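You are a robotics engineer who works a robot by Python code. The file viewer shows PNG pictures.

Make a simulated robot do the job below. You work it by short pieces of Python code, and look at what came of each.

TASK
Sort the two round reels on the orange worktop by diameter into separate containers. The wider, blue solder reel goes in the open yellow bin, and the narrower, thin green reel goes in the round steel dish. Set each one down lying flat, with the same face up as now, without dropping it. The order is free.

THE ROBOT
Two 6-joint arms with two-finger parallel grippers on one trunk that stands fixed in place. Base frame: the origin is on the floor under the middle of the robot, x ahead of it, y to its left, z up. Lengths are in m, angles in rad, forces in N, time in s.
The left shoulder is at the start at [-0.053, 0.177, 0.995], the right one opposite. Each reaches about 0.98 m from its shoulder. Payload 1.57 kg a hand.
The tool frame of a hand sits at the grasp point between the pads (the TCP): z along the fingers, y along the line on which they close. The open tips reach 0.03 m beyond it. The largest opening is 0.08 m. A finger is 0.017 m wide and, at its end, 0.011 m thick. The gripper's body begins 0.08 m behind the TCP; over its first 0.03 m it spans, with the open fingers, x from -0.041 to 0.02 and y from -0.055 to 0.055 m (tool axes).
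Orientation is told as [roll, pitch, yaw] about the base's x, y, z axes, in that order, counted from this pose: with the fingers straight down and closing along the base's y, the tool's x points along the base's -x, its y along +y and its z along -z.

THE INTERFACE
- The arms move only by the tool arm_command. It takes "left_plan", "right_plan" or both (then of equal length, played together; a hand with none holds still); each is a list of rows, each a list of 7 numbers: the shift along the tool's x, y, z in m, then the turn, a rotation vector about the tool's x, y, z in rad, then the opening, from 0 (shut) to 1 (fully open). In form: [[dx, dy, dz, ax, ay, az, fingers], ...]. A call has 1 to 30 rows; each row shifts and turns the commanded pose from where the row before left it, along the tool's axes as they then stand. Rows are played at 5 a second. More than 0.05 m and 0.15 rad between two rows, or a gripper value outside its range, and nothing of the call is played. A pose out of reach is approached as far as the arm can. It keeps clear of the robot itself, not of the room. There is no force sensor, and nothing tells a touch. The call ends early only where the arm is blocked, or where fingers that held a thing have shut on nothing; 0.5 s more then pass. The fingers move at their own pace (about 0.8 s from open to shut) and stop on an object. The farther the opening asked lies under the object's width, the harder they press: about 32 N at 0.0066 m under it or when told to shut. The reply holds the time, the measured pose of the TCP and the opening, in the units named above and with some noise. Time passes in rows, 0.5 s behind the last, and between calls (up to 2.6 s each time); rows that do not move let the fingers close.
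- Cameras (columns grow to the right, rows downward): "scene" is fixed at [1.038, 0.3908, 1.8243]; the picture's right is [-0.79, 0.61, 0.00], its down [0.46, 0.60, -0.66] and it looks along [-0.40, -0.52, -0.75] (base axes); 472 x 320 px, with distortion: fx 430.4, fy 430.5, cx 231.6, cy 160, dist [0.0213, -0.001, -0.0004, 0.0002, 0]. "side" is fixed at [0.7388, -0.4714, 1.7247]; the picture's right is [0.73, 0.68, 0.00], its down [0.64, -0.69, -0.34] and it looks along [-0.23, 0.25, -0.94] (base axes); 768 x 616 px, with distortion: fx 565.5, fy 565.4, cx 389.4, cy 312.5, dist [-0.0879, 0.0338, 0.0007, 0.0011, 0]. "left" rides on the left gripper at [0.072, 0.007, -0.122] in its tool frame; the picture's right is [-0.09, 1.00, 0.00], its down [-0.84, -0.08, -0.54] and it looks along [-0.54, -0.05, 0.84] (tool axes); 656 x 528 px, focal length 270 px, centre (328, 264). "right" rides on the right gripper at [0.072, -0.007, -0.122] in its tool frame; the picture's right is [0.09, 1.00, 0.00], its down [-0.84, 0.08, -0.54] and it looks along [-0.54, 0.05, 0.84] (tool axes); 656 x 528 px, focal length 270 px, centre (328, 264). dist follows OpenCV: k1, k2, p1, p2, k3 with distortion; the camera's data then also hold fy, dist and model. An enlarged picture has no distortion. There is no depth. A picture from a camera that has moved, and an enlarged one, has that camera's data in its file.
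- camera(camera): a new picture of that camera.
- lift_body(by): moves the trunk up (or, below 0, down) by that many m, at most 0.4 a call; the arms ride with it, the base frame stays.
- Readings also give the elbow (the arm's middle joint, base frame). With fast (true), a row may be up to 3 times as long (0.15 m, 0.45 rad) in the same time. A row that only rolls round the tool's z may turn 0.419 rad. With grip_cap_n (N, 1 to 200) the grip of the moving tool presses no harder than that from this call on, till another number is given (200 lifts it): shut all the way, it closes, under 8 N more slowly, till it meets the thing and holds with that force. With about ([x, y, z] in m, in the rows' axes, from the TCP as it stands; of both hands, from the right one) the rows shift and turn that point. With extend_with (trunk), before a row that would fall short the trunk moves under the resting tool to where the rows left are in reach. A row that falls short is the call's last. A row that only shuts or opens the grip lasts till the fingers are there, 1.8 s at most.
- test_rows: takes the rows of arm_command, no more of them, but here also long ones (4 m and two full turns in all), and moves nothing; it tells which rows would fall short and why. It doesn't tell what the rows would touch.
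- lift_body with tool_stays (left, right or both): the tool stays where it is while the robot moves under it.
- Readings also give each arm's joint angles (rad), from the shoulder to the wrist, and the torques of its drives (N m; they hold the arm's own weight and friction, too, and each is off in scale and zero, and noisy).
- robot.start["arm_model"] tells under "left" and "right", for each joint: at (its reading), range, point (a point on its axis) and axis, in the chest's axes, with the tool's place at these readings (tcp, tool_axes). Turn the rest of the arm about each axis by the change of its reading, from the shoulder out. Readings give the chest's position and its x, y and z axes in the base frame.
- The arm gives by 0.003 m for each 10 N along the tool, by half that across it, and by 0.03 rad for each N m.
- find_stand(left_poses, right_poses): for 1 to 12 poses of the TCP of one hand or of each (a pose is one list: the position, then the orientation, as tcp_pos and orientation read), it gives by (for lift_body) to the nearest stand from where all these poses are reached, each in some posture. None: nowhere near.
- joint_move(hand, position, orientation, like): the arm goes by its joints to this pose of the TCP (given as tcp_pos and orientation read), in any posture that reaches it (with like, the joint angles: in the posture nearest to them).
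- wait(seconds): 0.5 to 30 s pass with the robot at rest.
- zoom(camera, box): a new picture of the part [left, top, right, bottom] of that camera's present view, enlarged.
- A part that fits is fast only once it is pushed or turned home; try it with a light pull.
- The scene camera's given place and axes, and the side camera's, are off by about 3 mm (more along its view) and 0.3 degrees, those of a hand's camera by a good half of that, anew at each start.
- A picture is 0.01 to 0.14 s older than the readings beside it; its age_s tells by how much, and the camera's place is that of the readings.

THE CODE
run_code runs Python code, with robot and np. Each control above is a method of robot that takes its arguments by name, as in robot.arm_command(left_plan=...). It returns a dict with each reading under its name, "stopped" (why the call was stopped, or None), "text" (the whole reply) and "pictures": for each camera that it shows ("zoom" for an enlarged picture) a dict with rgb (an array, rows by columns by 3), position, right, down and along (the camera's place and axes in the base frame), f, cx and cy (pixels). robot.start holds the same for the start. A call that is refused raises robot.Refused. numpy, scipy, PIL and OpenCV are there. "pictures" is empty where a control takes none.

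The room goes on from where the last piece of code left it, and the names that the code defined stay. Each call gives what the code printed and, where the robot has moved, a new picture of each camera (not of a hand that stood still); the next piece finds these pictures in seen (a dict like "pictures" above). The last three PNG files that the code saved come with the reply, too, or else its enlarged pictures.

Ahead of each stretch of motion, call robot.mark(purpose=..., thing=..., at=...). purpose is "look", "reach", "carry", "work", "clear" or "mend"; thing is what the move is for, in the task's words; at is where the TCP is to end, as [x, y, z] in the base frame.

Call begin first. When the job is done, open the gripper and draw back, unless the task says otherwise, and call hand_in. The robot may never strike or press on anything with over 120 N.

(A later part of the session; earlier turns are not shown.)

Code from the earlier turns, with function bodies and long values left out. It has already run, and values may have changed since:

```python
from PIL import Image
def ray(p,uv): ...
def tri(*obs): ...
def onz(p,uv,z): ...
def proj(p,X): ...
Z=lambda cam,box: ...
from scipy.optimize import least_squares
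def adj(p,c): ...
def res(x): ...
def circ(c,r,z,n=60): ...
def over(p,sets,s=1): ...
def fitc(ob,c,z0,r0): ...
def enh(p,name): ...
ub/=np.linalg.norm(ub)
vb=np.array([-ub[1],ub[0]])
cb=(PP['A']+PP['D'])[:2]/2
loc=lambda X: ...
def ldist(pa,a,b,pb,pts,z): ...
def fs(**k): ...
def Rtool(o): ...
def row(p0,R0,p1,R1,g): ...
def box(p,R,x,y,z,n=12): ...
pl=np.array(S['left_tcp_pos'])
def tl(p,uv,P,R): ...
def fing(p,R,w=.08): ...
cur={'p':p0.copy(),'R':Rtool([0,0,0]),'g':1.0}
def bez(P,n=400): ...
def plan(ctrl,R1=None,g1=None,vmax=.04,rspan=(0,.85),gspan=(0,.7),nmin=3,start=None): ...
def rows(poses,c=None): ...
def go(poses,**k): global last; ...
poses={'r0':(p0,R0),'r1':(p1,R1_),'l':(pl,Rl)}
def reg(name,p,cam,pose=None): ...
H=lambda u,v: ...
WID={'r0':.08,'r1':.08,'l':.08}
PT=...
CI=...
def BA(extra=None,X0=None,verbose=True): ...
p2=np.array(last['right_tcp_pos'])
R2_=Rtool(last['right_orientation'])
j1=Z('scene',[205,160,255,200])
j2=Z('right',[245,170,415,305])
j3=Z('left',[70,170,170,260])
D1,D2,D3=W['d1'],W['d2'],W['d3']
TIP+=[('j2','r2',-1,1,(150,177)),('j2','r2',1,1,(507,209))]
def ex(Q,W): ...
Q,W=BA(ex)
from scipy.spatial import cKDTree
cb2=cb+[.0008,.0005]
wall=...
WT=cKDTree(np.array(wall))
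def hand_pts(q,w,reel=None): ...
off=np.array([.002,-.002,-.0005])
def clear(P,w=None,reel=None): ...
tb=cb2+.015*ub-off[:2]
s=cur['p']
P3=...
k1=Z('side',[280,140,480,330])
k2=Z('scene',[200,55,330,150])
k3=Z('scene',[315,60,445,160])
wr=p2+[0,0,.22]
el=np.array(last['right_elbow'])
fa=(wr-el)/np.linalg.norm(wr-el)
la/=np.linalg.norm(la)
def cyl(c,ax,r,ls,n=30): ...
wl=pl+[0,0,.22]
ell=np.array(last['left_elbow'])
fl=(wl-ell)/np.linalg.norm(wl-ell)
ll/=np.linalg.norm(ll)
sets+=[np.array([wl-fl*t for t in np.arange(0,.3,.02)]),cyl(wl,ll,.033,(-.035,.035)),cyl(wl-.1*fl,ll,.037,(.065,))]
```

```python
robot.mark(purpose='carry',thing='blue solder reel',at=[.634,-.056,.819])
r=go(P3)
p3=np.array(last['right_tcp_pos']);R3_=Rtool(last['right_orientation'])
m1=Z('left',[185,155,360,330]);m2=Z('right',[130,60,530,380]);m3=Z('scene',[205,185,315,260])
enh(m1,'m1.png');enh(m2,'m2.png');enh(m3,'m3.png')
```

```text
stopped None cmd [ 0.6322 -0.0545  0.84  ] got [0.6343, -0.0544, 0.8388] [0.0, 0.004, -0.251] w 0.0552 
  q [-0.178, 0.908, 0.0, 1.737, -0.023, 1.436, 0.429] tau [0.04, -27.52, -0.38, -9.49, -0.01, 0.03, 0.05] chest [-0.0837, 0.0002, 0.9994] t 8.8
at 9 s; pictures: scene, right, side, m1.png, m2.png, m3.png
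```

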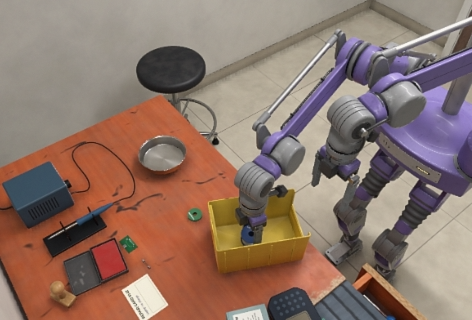

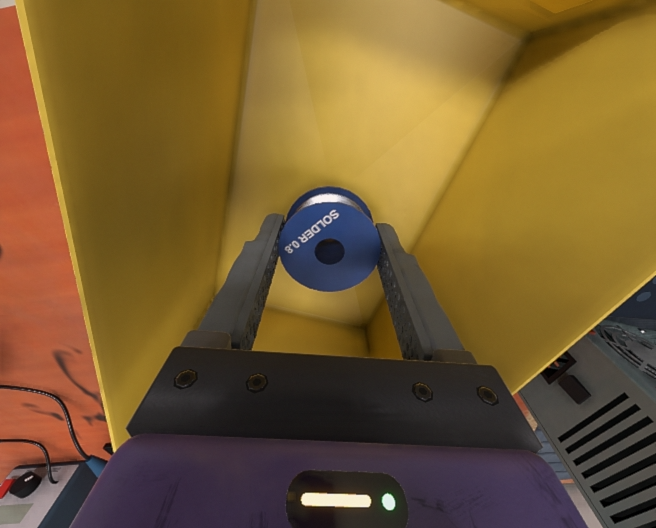

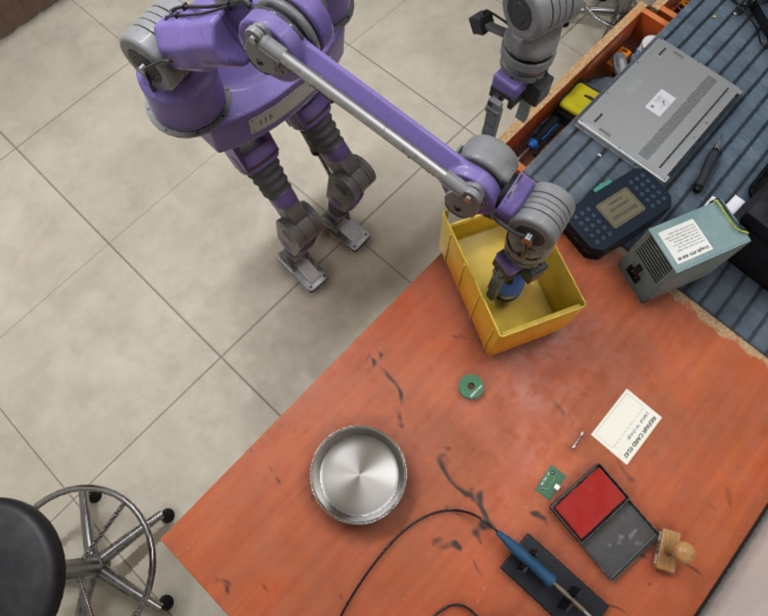

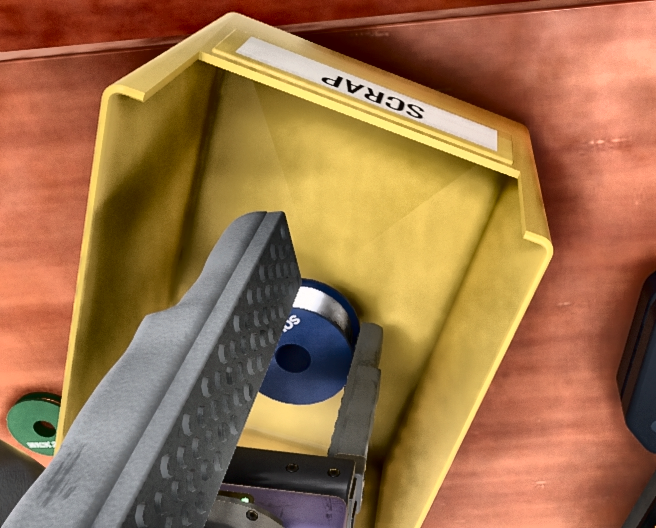

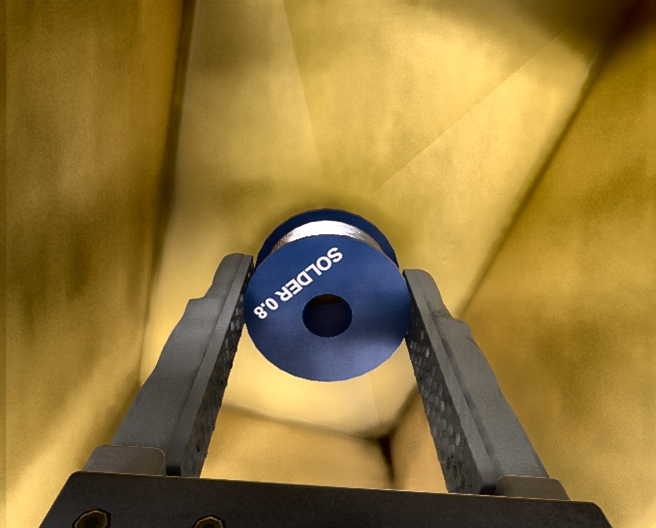

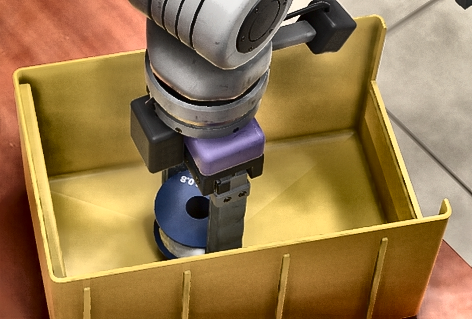

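```python
def cal(p,c):
    M=np.c_[p['right'],p['down'],p['along']];return adj(p,np.r_[M@Q[c][:3],M@Q[c][3:]])
M2=cal(m2,'right');D1,D2,D3=W['d1'],W['d2'],W['d3']
for z in (.783,.786,.789,.792,.795):
    print(z,'edges',[loc(onz(M2,uv,z))[1].item() for uv in[(190,10),(163,230),(600,52),(470,300)]],'corner',loc(onz(M2,(384,440),z))[:2],loc(onz(D3,(381,465),z))[:2],
      'l1',ldist(D3,(255,85),(300,235),M2,[(285,10),(322,180)],z),'l3',ldist(D3,(375,240),(478,167),M2,[(372,194),(545,50)],z))
```

```text
0.783 edges [-0.0678, -0.0672, 0.0688, 0.0721] corner [0.1111 0.0683] [0.1129 0.0688] l1 [0.0015, 0.0024] l3 [0.0004, 0.0011]
0.786 edges [-0.067, -0.0664, 0.0673, 0.0705] corner [0.1084 0.0668] [0.1102 0.0684] l1 [0.0007, 0.0015] l3 [0.0003, 0.001]
0.789 edges [-0.0663, -0.0657, 0.0658, 0.069] corner [0.1056 0.0653] [0.1075 0.0679] l1 [-0.0001, 0.0007] l3 [0.0002, 0.0009]
0.792 edges [-0.0655, -0.065, 0.0643, 0.0674] corner [0.1028 0.0638] [0.1047 0.0674] l1 [-0.001, -0.0002] l3 [0.0001, 0.0008]
0.795 edges [-0.0648, -0.0642, 0.0628, 0.0659] corner [0.1001 0.0624] [0.102  0.0669] l1 [-0.0018, -0.001] l3 [0.0001, 0.0007]
at 9 s; pictures: none, as the robot has not moved
```

```python
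t=cur['p'].copy();t[2]=.8168
r=go(plan([t],vmax=.008))
m4=Z('right',[245,170,415,305]);m5=Z('side',[475,250,555,320])
```

```text
stopped None cmd [ 0.6322 -0.0545  0.8168] got [0.634, -0.055, 0.8161] [0.0, 0.004, -0.251] w 0.0552 
  q [-0.176, 0.935, 0.0, 1.784, -0.023, 1.436, 0.428] tau [-0.1, -27.22, -0.41, -9.31, 0.0, 0.01, 0.05] chest [-0.0838, 0.0002, 0.9993] t 10.2
at 10 s; pictures: scene, right, side, 102_zoom.png, 103_zoom.png
```

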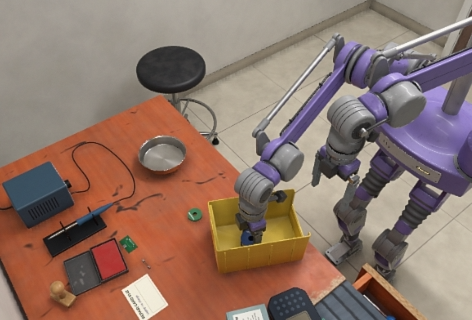

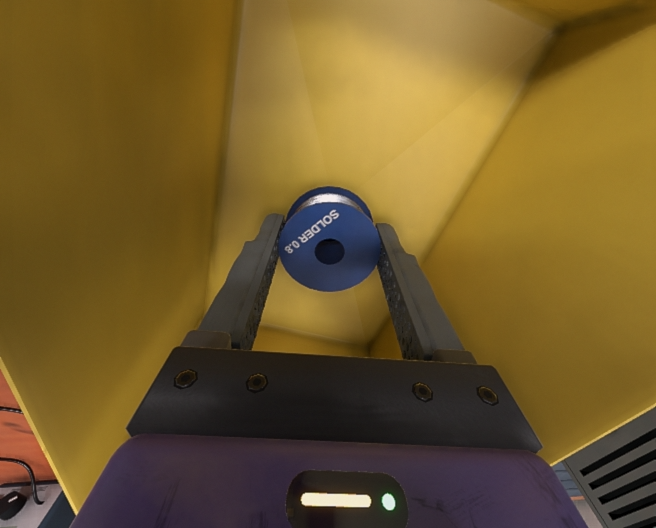

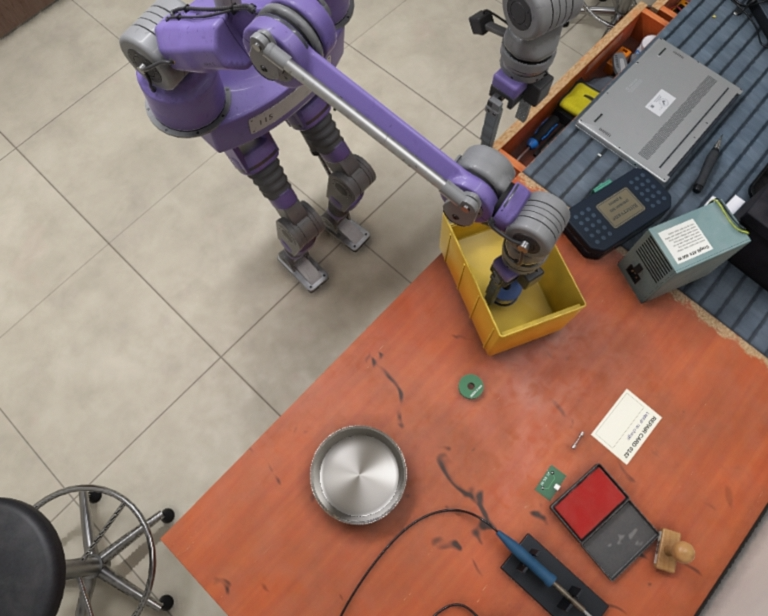

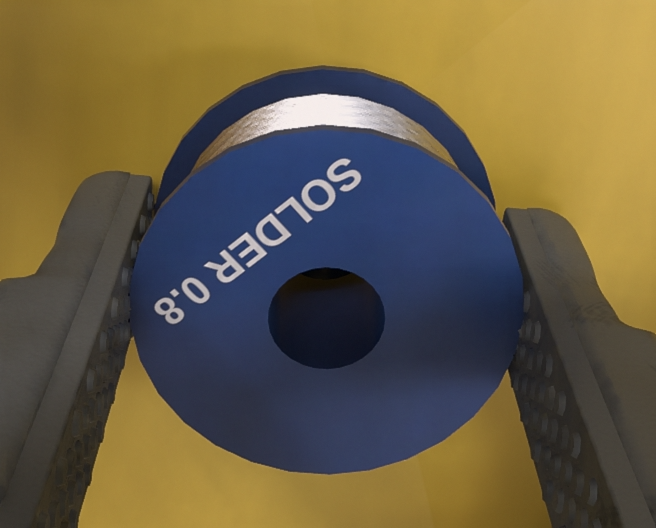

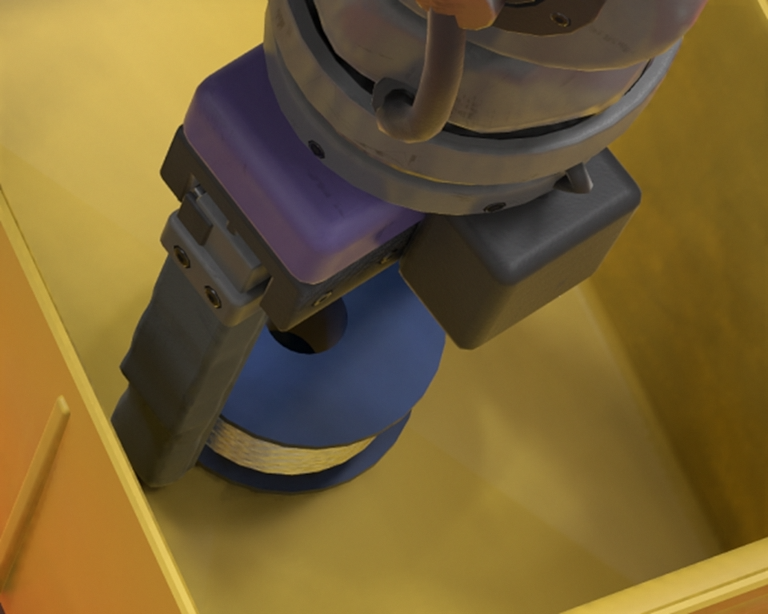

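```python
t=cur['p'].copy();t[2]=.8133
r=go(plan([t],vmax=.003,nmin=2))
print(r['right_joint torques'][3]/np.sin(r['right_joint angles'][3]+.14))
m4=Z('right',[245,170,415,305]);m5=Z('side',[475,250,555,320])
```

```text
stopped None cmd [ 0.6322 -0.0545  0.8133] got [0.6345, -0.0569, 0.8145] [0.0, 0.004, -0.251] w 0.0552 
  q [-0.176, 0.939, 0.0, 1.785, -0.023, 1.436, 0.428] tau [-0.1, -25.81, -0.37, -7.95, -0.04, 0.02, 0.06] chest [-0.0838, 0.0002, 0.9994] t 10.7
-8.476175666951255
at 11 s; pictures: scene, side, 106_zoom.png, 107_zoom.png
```

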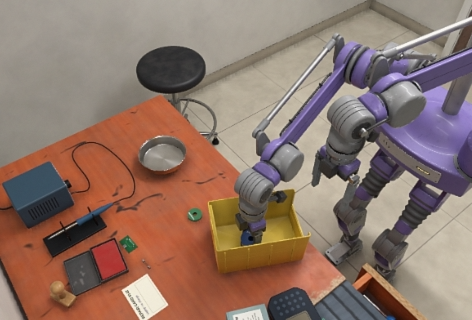

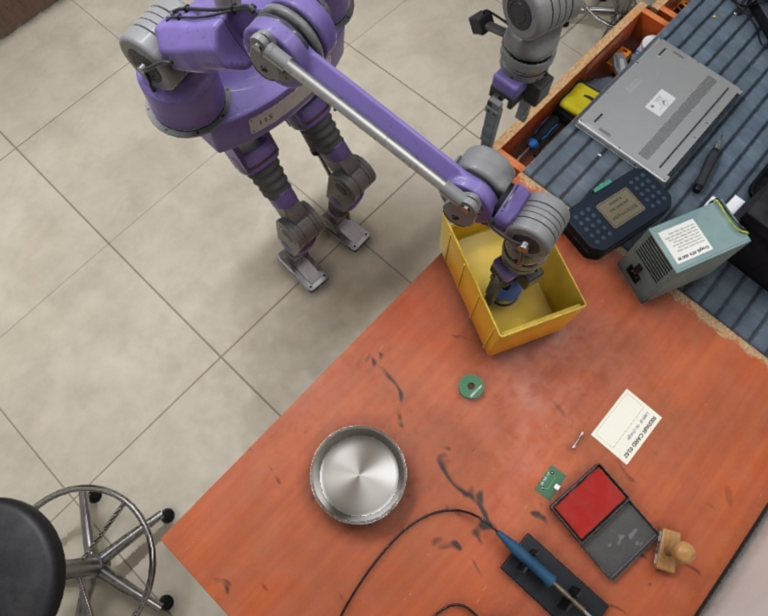

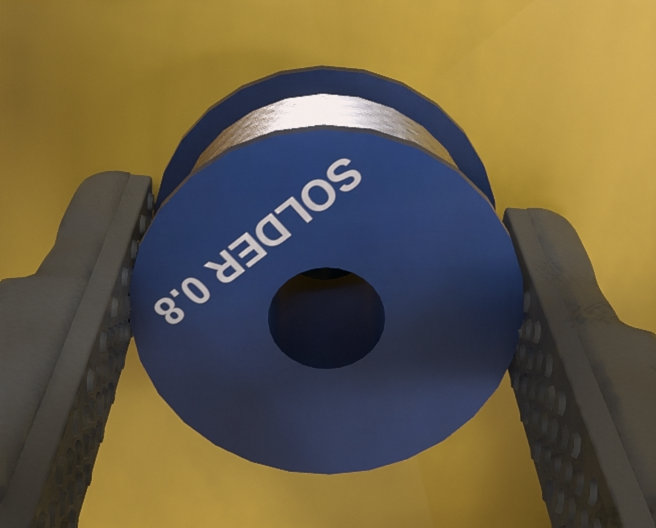

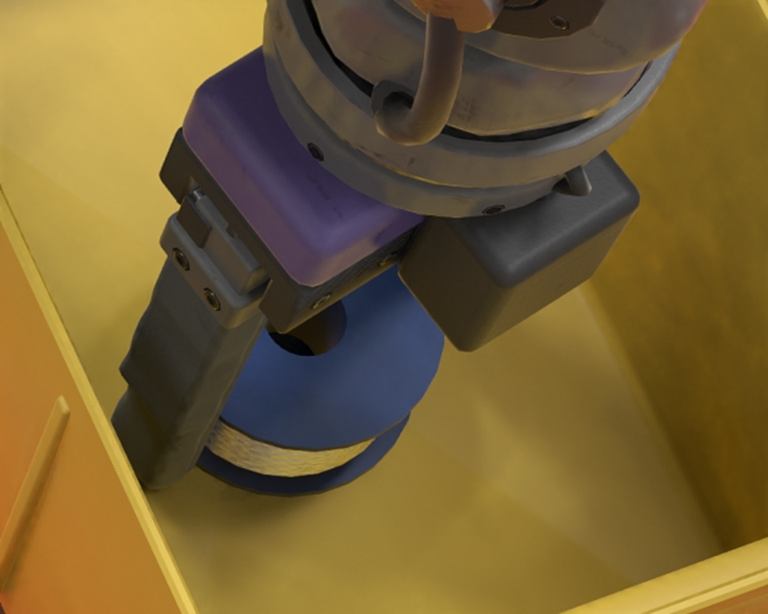

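```python
G=Q['green'].copy()
def gpose(yaw,th,xy,ztip,g):
    R=Rtool([0,-th,yaw]);return {'p':np.r_[xy,ztip]-R@[0,0,.0284]-off,'R':R,'g':g}
off=np.array([.002,-.0015,-.0008])
for yaw in(-.5,-.25,0,.3,.5,.7,.85,1.0):
    q=gpose(yaw,.2,G[:2],.7835,.7);wv=q['p']+off-q['R']@[0,0,.22]-[-.053,-.177,.995]
    print(yaw,round(WT.query(hand_pts({'p':q['p']+off,'R':q['R']},.056))[0].min()*1000,1),np.linalg.norm(wv).round(4))
```

```text
-0.5 2.2 0.7122
-0.25 9.4 0.7083
0 13.4 0.7075
0.3 13.8 0.7109
0.5 17.9 0.7156
0.7 23.6 0.722
0.85 28.9 0.7277
1.0 31.0 0.7341
at 11 s; pictures: none, as the robot has not moved
```

```python
s=cur['p'].copy();o1=dict(cur,g=.86)
P4=[o1]+plan([[s[0],s[1],.90],[s[0],s[1],.94],[s[0]+.004,s[1]-.012,.958]],start=o1,vmax=.04)
qg=gpose(.5,.2,G[:2],.7835,.72);g=qg['p'];e=P4[-1]['p']
P5=plan([[e[0]+.012,e[1]-.04,.975],[g[0]-.005,g[1]+.02,.985],[g[0],g[1]-.012,.96],[g[0],g[1],g[2]+.028]],qg['R'],.72,start=P4[-1],vmax=.04,rspan=(0,.75))
print(g,len(P4),len(P5),clear(P4+P5));print(np.array([q['p'] for q in P4+P5]).round(3))
print(robot.test_rows(right_plan=rows(P4+P5+[qg]))['text'])
```

```text
[ 0.69438676 -0.22846526  0.81213389] 8 10 [17, 17, 17, 17, 17, 19, 19, 23, 26, 27, 31, 35, 21, 8, 14, 19, 18, 17]
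[[ 0.632 -0.054  0.813]
 [ 0.632 -0.054  0.824]
 [ 0.632 -0.055  0.846]
 [ 0.632 -0.055  0.878]
 [ 0.633 -0.056  0.911]
 [ 0.634 -0.059  0.935]
 [ 0.635 -0.063  0.951]
 [ 0.636 -0.066  0.958]
 [ 0.64  -0.077  0.962]
 [ 0.647 -0.1    0.967]
 [ 0.66  -0.134  0.971]
 [ 0.672 -0.168  0.969]
 [ 0.683 -0.2    0.957]
 [ 0.691 -0.222  0.93 ]
 [ 0.694 -0.23   0.895]
 [ 0.694 -0.23   0.867]
 [ 0.694 -0.229  0.849]
 [ 0.694 -0.228  0.84 ]]
every row is in reach
at 11 s; pictures: scene, side
```

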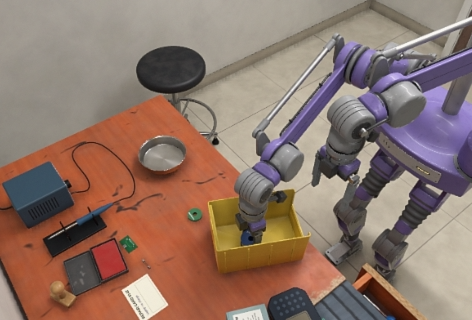

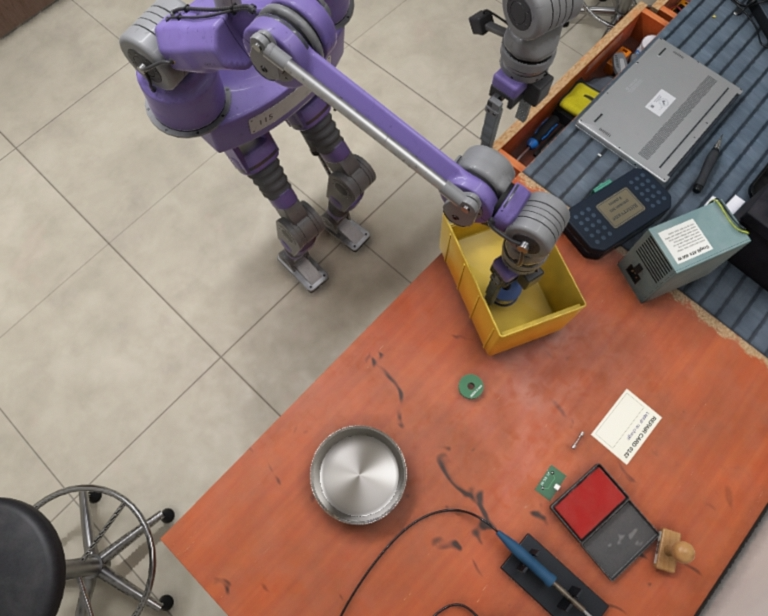

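```python
pre=g-qg['R']@[0,0,.028]
P5=plan([[e[0]+.012,e[1]-.04,.975],[g[0]-.02,g[1]-.01,1.0],[g[0]-.015,g[1]-.035,.965],pre],qg['R'],.72,start=P4[-1],vmax=.04,rspan=(0,.7))
cl=clear(P4+P5);tx=robot.test_rows(right_plan=rows(P4+P5+[qg]))['text'];print(cl,tx)
if min(cl)>=16 and tx.startswith('every'):
    robot.mark(purpose='clear',thing='blue solder reel',at=[float(v) for v in (P4[-1]['p']+off).round(3)])
    r=go(P4)
    if r['stopped'] is None and r['right_gripper_width']>.064:
        robot.mark(purpose='reach',thing='green reel',at=[float(v) for v in (g+off).round(3)])
        r=go(P5)
        n1=Z('right',[255,160,405,280]);n2=Z('scene',[170,185,225,230]);n3=Z('side',[465,245,555,325])
```

```text
[17, 17, 17, 17, 17, 19, 19, 23, 26, 27, 33, 41, 38, 32, 31, 33, 28, 24, 22] every row is in reach
stopped None cmd [ 0.6362 -0.0665  0.958 ] got [0.6371, -0.0679, 0.958] [0.002, 0.004, -0.251] w 0.0689 
  q [-0.164, 0.836, 0.0, 1.419, -0.021, 1.435, 0.415] tau [-0.56, -26.87, -0.43, -9.2, -0.07, -0.05, 0.08] chest [-0.0839, 0.0002, 0.9993] t 13.0
stopped None cmd [ 0.6895 -0.2311  0.8396] got [0.6906, -0.232, 0.8392] [-0.001, -0.202, 0.498] w 0.059 
  q [0.11, 0.953, 0.0, 1.702, 0.136, 1.267, -0.637] tau [1.14, -27.88, -0.4, -9.23, 0.14, -0.12, 0.03] chest [-0.0838, 0.0002, 0.9994] t 15.7
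at 16 s; pictures: scene, right, side, 114_zoom.png, 115_zoom.png, 116_zoom.png
```

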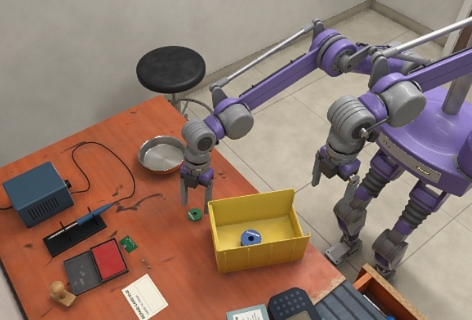

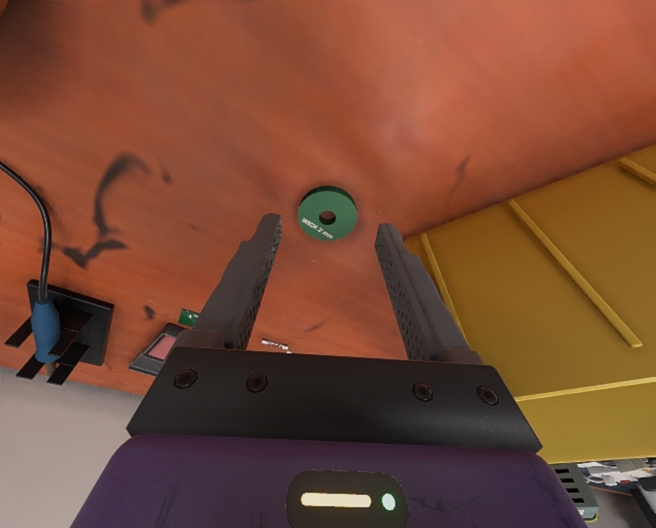

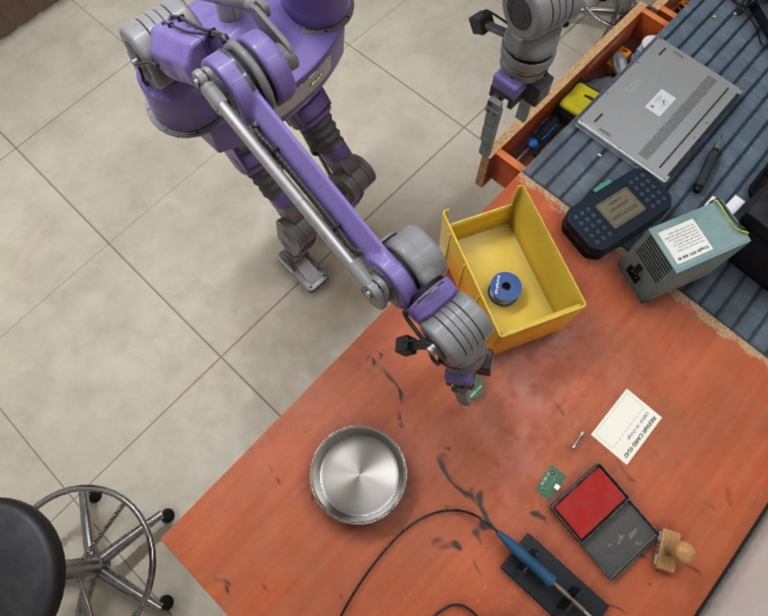

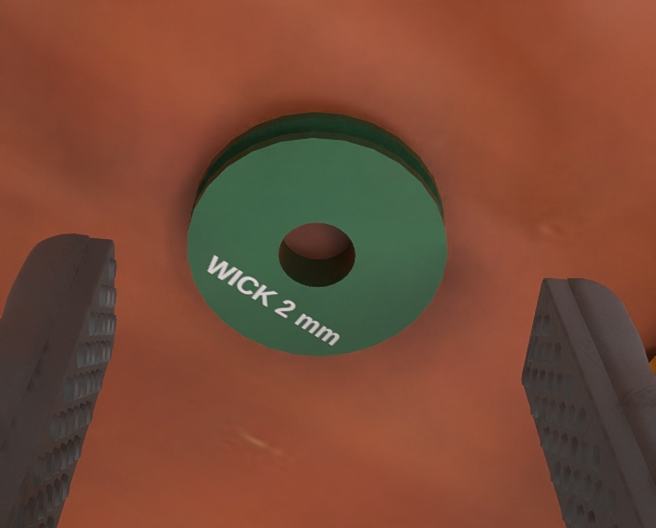

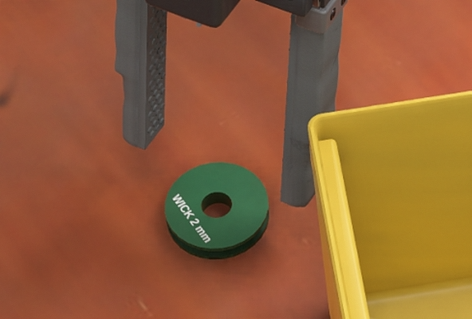

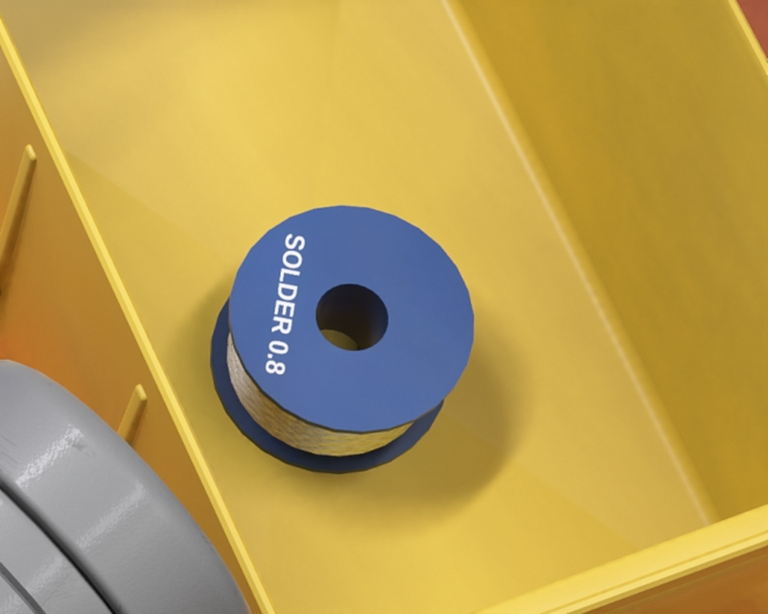

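```python
p4=np.array(last['right_tcp_pos']);R4_=Rtool(last['right_orientation'])
poses['r4']=(p4,R4_);WID['r4']=.059;reg('n1',n1,'right','r4');reg('n2',n2,'scene')
TIP+=[('n1','r4',-1,1,(114,240)),('n1','r4',-1,-1,(114,344)),('n1','r4',1,1,(544,279)),('n1','r4',1,-1,(522,382)),('n2','r4',-1,-1,(145,149)),('n2','r4',-1,1,(164,127))]
PT['green']+=[('n1',(317,255.5)),('n2',(216.5,205))]
CI['gt'][3]['n1']=[(187.5,245),(447,245),(317,138),(317,356)];CI['gb'][3]['n1']=[(317,112)]
Q,W=BA(ex)
tipc=p4+Q['r4'][:3]+R4_@[0,0,Q['tip'][2]]
print('tip centre',tipc.round(4),'to green',(Q['green']-tipc).round(4),'tip above table',tipc[2]-Q['gbz'][0])
print('flange',least_squares(lambda x:np.linalg.norm(onz(W['n1'],(317,132),x[0])[:2]-Q['green'][:2])-.021,[.78]).x)
```

```text
cost 35.09298782126657 150
side [ 0.0007 -0.0008 -0.0022  0.0002  0.0002  0.0033] +- 
scene [ 0.0005  0.0013 -0.0009 -0.0025 -0.0029  0.002 ] +- 
right [-0.001  -0.0004 -0.0056  0.0011  0.0023 -0.0015] +- 
left [ 0.0005 -0.0022  0.0002  0.001   0.0012  0.0003] +- 
r0 [ 0.0003 -0.0005  0.     -0.0009 -0.0003 -0.0006] +- 
r1 [-0.0007  0.0005  0.0001  0.0024  0.0003  0.0007] +- 
l [ 0.0005  0.0001 -0.0004  0.0006  0.      0.0002] +- 
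r2 [-0.0003 -0.0006  0.0001 -0.0001  0.0002  0.    ] +- 
r4 [0.0001 0.0004 0.0001 0.0001 0.     0.    ] +- 
blue [ 0.5521 -0.2522  0.8085] +- [0.0004 0.0004 0.0016]
green [ 0.7015 -0.2273  0.7884] +- [0.0005 0.0004 0.0016]
dish [ 0.6632 -0.4607  0.7944] +- [0.0006 0.0006 0.0018]
blue2 [ 0.5521 -0.2526  0.8086] +- [0.0004 0.0004 0.0016]
tip [0.0082 0.001  0.0286] +- [0.0001 0.0001 0.0015]
btr [0.028] +- [0.0001]
gtr [0.021] +- [0.0001]
bbz [0.7808] +- [0.0016]
gbz [0.7807] +- [0.0016]
dfr [0.0632] +- [0.0003]
drz [0.8221] +- [0.0017]
drr [0.075] +- [0.0002]
bb2z [0.7808] +- [0.0017]
{('tip', 'j2', -1, 1): array([-2.5,  0.3])}
tip centre [ 0.6958 -0.2289  0.8113] to green [ 0.0057  0.0016 -0.0229] tip above table 0.030557528091469943
flange [0.78646728]
at 16 s; pictures: none, as the robot has not moved
```

```python
t=cur['p']+[.0057,.0016,-.028]
P6=plan([t],g1=.66,vmax=.01)
P6+=[dict(P6[-1]),dict(P6[-1],g=0.0)]
r=go(P6,grip_cap_n=14)
print(r['right_joint torques'][3]/np.sin(r['right_joint angles'][3]+.14))
o1_=Z('right',[255,170,405,290]);o2=Z('scene',[170,190,225,235])
```

```text
stopped None cmd [ 0.6952 -0.2295  0.8116] got [0.6958, -0.2311, 0.813] [-0.001, -0.202, 0.498] w 0.0409 
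  q [0.108, 1.009, 0.0, 1.737, 0.134, 1.267, -0.635] tau [0.74, -27.77, -0.47, -9.28, 0.1, -0.16, 0.06] chest [-0.0838, 0.0002, 0.9993] t 18.0
-9.7327193192453
at 18 s; pictures: scene, right, side, 119_zoom.png, 120_zoom.png
```

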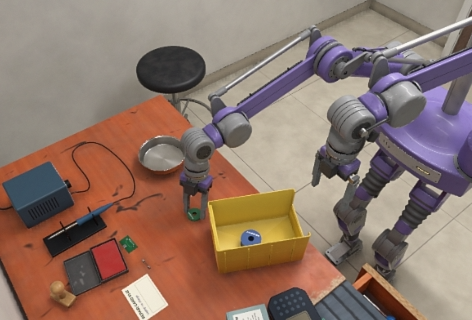

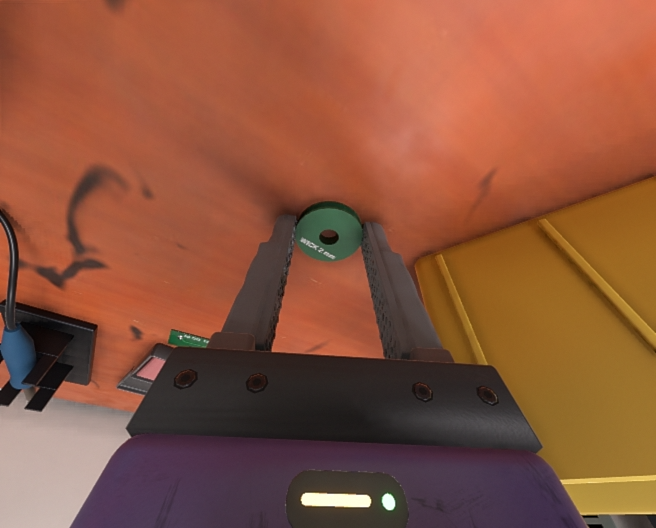

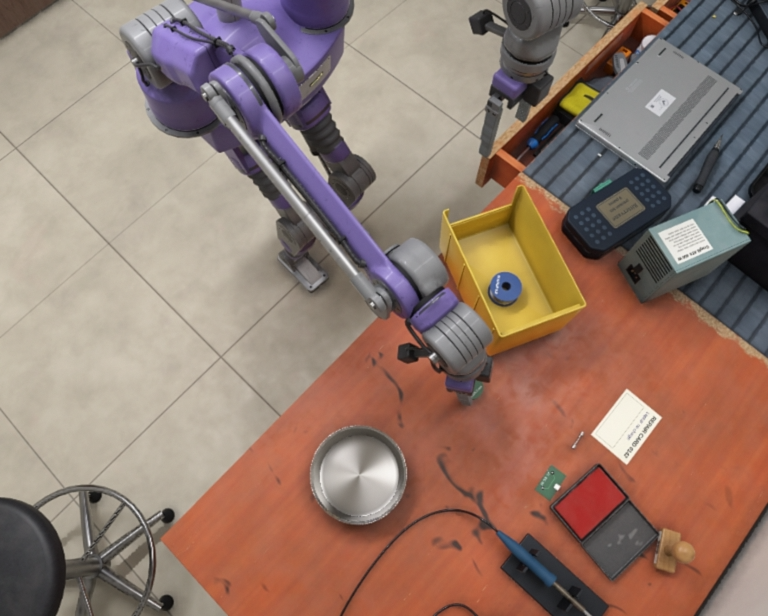

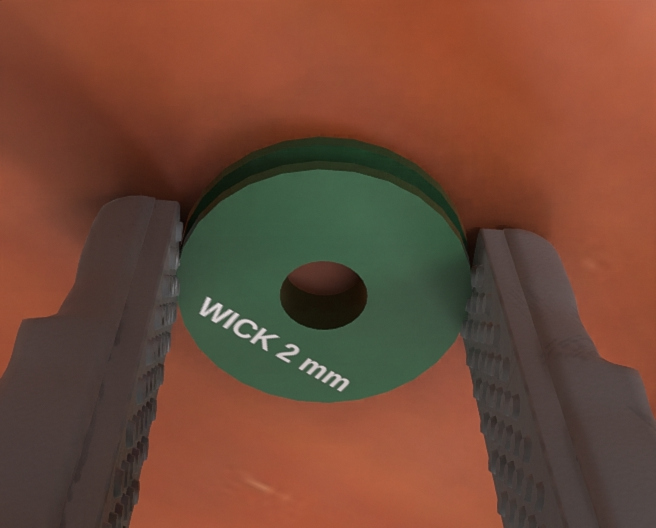

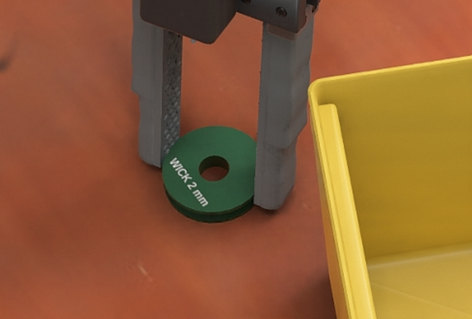

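```python
off=np.array([.001,-.001,0]);s=cur['p'].copy()
qd=gpose(-.05,.2,np.array([.660,-.4595]),.8,0);d=qd['p'].copy();d[2]=.8253+.008
P7=plan([[s[0]-.008,s[1]-.005,.875],[s[0]-.02,s[1]-.03,.895],[d[0],d[1]+.03,.90],[d[0]-.003,d[1]-.002,.90],d],qd['R'],0,vmax=.035,rspan=(.1,.8))
cl=clear(P7,.042,.021);tx=robot.test_rows(right_plan=rows(P7+[dict(P7[-1],p=d-[0,0,.02])]))['text'];print(cl,tx)
print(np.array([np.r_[q['p'],np.linalg.norm(q['p'][:2]-d[:2]),q['p'][2]-.031-.822] for q in P7]).round(3))
if tx.startswith('every') and min(cl)>=15:
    robot.mark(purpose='carry',thing='green reel',at=[float(d[0]),float(d[1]),.825])
    r=go(P7)
    print(r['right_joint torques'][3]/np.sin(r['right_joint angles'][3]+.14))
    q1=Z('right',[255,170,405,290]);q2=Z('scene',[125,120,200,190]);q3=Z('right',[180,90,480,340])
```

```text
[24, 26, 35, 58, 88, 119, 151, 184, 216, 242, 251, 251] every row is in reach
[[ 0.694 -0.231  0.822  0.231 -0.031]
 [ 0.69  -0.237  0.843  0.225 -0.01 ]
 [ 0.683 -0.257  0.866  0.203  0.013]
 [ 0.677 -0.286  0.879  0.174  0.026]
 [ 0.671 -0.317  0.886  0.142  0.033]
 [ 0.666 -0.349  0.89   0.11   0.037]
 [ 0.661 -0.381  0.891  0.078  0.038]
 [ 0.657 -0.413  0.888  0.046  0.035]
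 [ 0.653 -0.442  0.877  0.016  0.024]
 [ 0.653 -0.456  0.857  0.002  0.004]
 [ 0.653 -0.458  0.841  0.    -0.012]
 [ 0.653 -0.458  0.833  0.    -0.02 ]]
stopped None cmd [ 0.6534 -0.4582  0.8333] got [0.6544, -0.462, 0.8326] [-0.001, -0.196, -0.044] w 0.0409 
  q [0.41, 1.028, 0.0, 1.672, 0.131, 1.258, -0.386] tau [1.87, -28.18, -0.37, -9.45, 0.06, -0.16, 0.03] chest [-0.0838, 0.0001, 0.9994] t 20.8
-9.731722115217293
at 21 s; pictures: scene, right, side, 124_zoom.png, 125_zoom.png, 126_zoom.png
```

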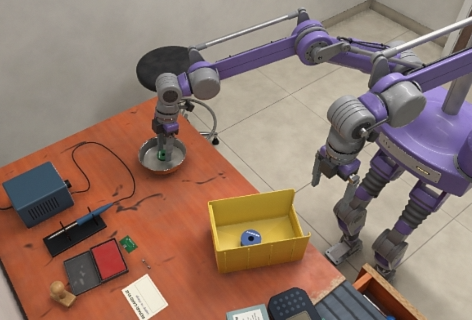

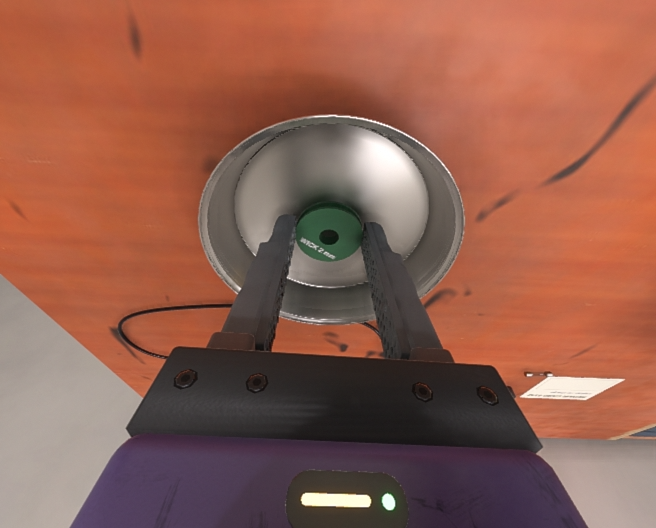

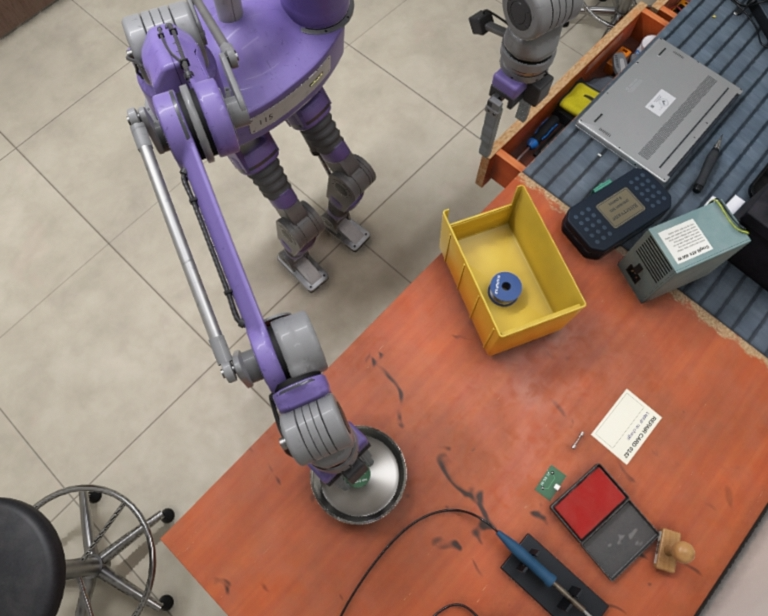

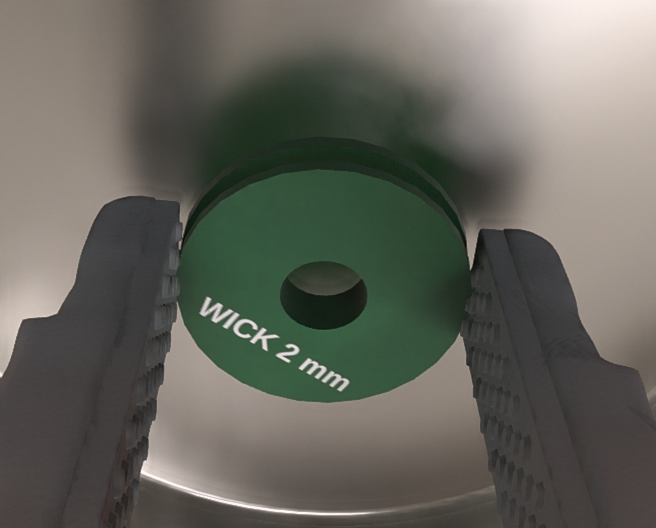

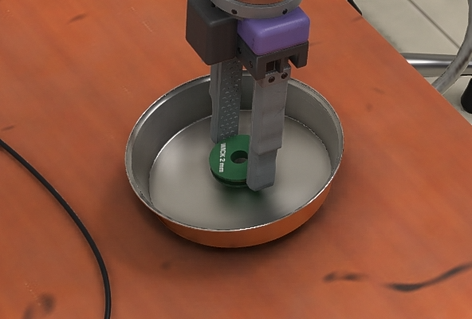

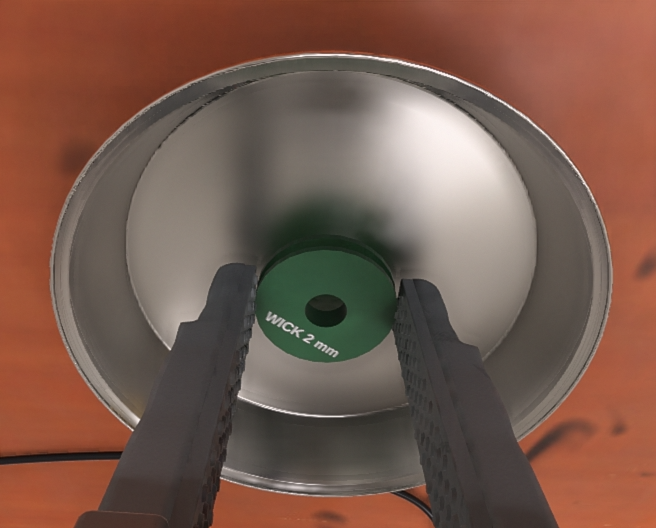

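```python
Q3=cal(q3,'right')
f=lambda x,L,r:[np.linalg.norm(onz(Q3,uv,x[2])[:2]-x[:2])-r for uv in L]
fl_=least_squares(f,Q['dish'],args=([(126,245),(537,245),(330,70),(325,417)],.0632)).x
gr_=least_squares(f,Q['dish'],args=([(255.5,305),(396,305),(326,250),(326,361.5)],.021)).x
gap=gr_[2]-.0077-fl_[2];print(fl_,gr_,gap)
if .005<gap<.011:
    t=cur['p']-[0,0,(gap+.008)/2+.0012]
    r=go(plan([t],vmax=.005,nmin=3))
    print(r['right_joint torques'][3]/np.sin(r['right_joint angles'][3]+.14))
    q1=Z('right',[255,170,405,290]);q2=Z('scene',[135,135,190,180])
```

```text
[ 0.66228756 -0.45976206  0.79364121] [ 0.66184897 -0.46103989  0.80693845] 0.005597233698853565
stopped None cmd [ 0.6534 -0.4582  0.8253] got [0.6553, -0.46, 0.8257] [0.0, -0.199, -0.045] w 0.0409 
  q [0.408, 1.037, 0.0, 1.686, 0.131, 1.258, -0.384] tau [1.67, -26.73, -0.41, -8.19, 0.11, 0.04, 0.01] chest [-0.084, 0.0003, 0.9994] t 21.8
-8.464137326242708
at 22 s; pictures: scene, right, side, 129_zoom.png, 130_zoom.png
```

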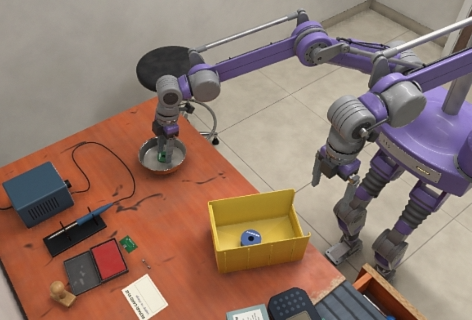

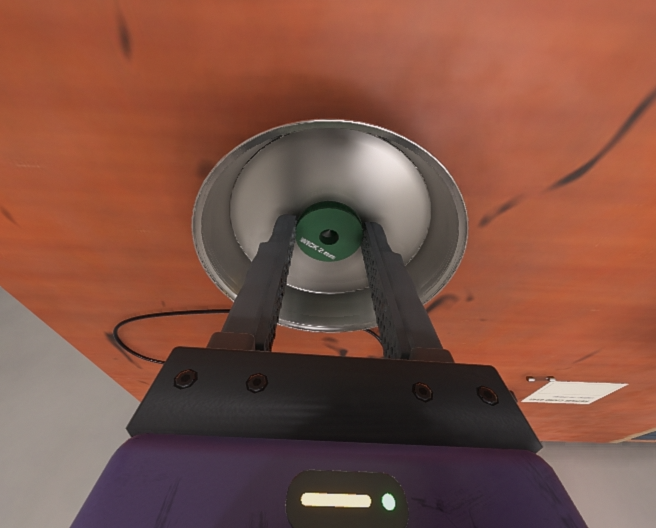

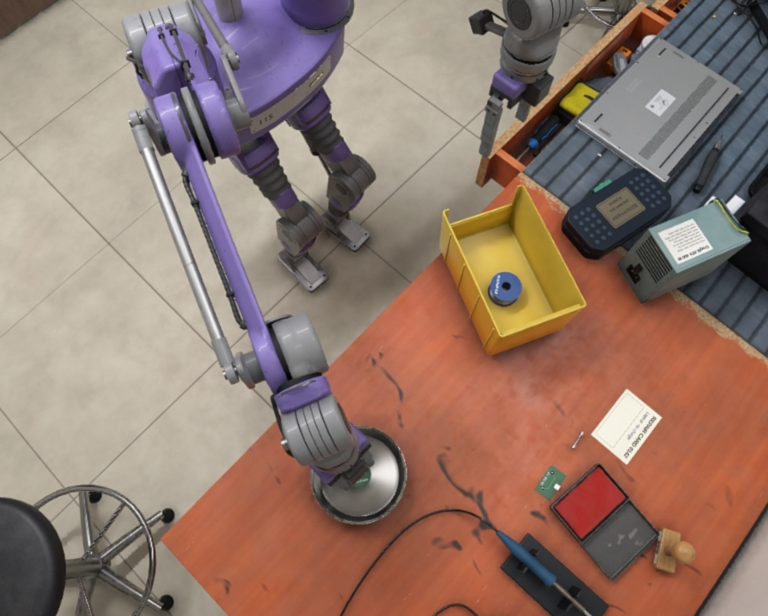

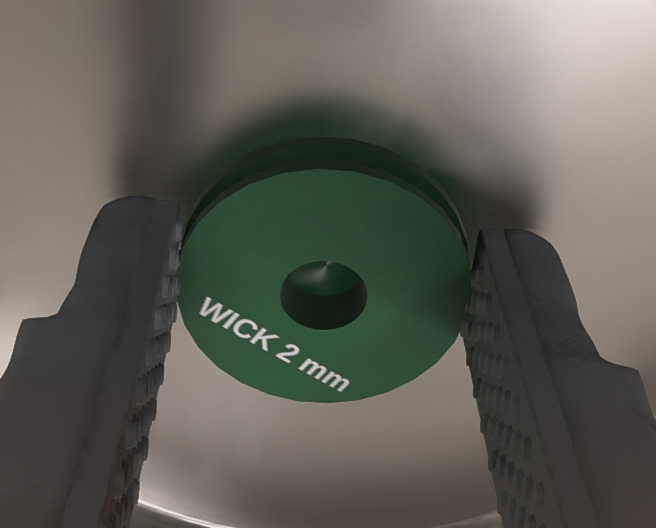

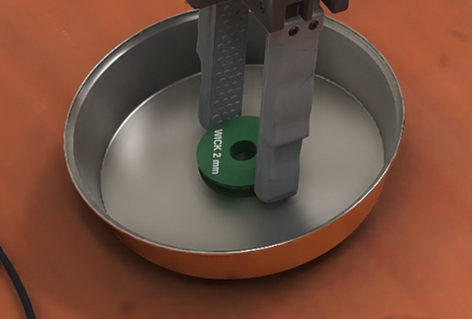

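```python
s=cur['p'].copy();o1=dict(cur,g=.72)
P8=[o1]+plan([s+[-.005,0,.08],s+[-.02,.005,.13],s+[-.085,.025,.17]],g1=1.0,start=o1,vmax=.04,gspan=(.2,.8))
tx=robot.test_rows(right_plan=rows(P8))['text'];print(tx)
if tx.startswith('every'):
    robot.mark(purpose='clear',thing='green reel',at=[float(v) for v in P8[-1]['p'].round(3)])
    r=go(P8)
    u1=Z('scene',[125,120,200,190]);u2=Z('side',[420,170,610,370]);u3=Z('right',[270,150,390,260])
```

```text
every row is in reach
stopped None cmd [ 0.5684 -0.4332  0.9953] got [0.571, -0.4334, 0.9941] [0.001, -0.199, -0.05] w 0.08 
  q [0.438, 0.569, 0.0, 1.557, 0.14, 1.26, -0.407] tau [1.34, -22.41, -0.4, -9.77, 0.02, -0.09, 0.08] chest [-0.084, 0.0003, 0.9993] t 24.2
at 24 s; pictures: scene, right, side, 134_zoom.png, 135_zoom.png, 136_zoom.png
```

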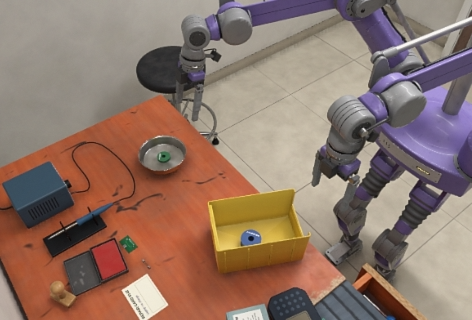

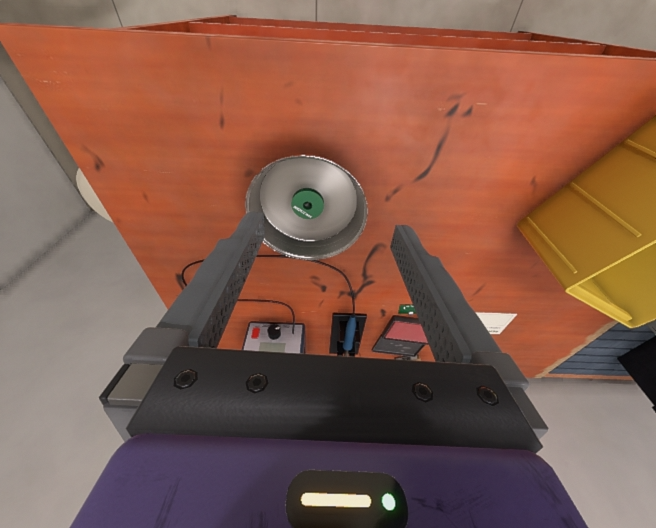

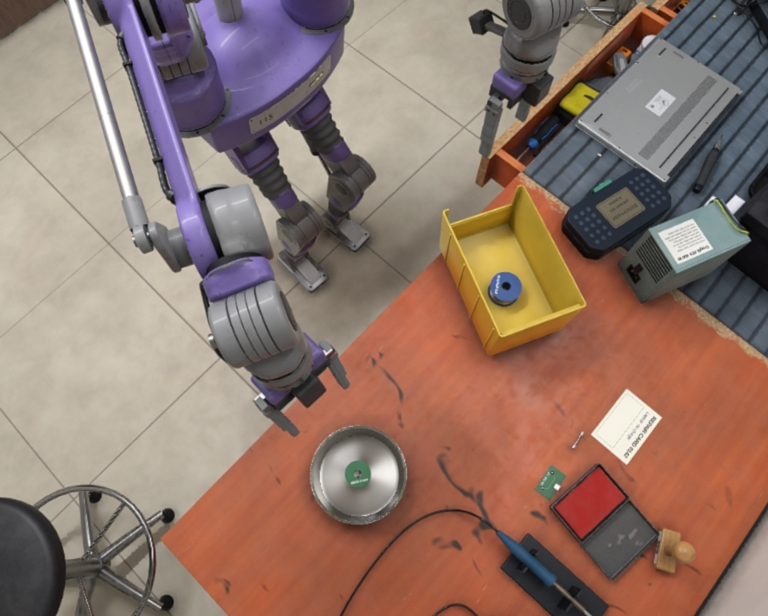

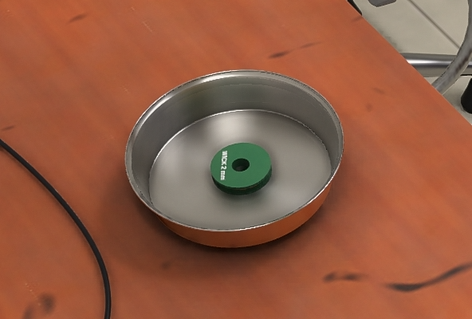

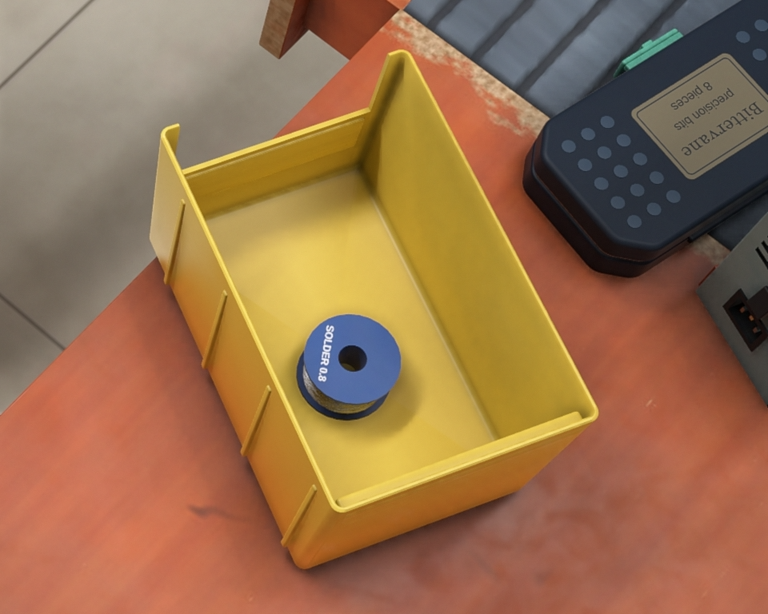

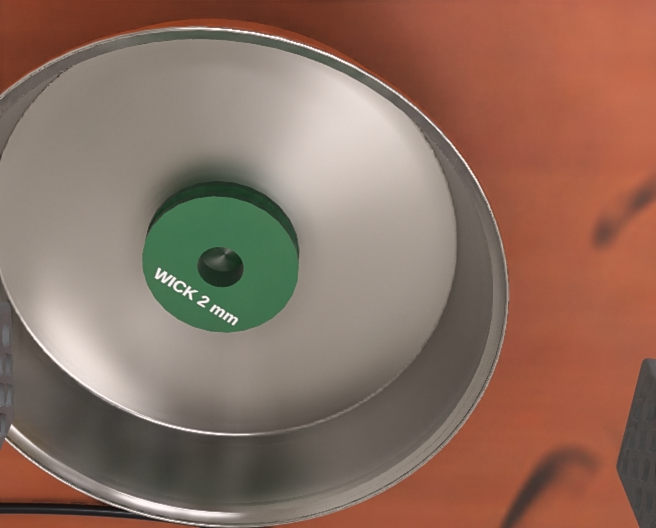

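Request:
hand_in()

```text
Handed in.
```

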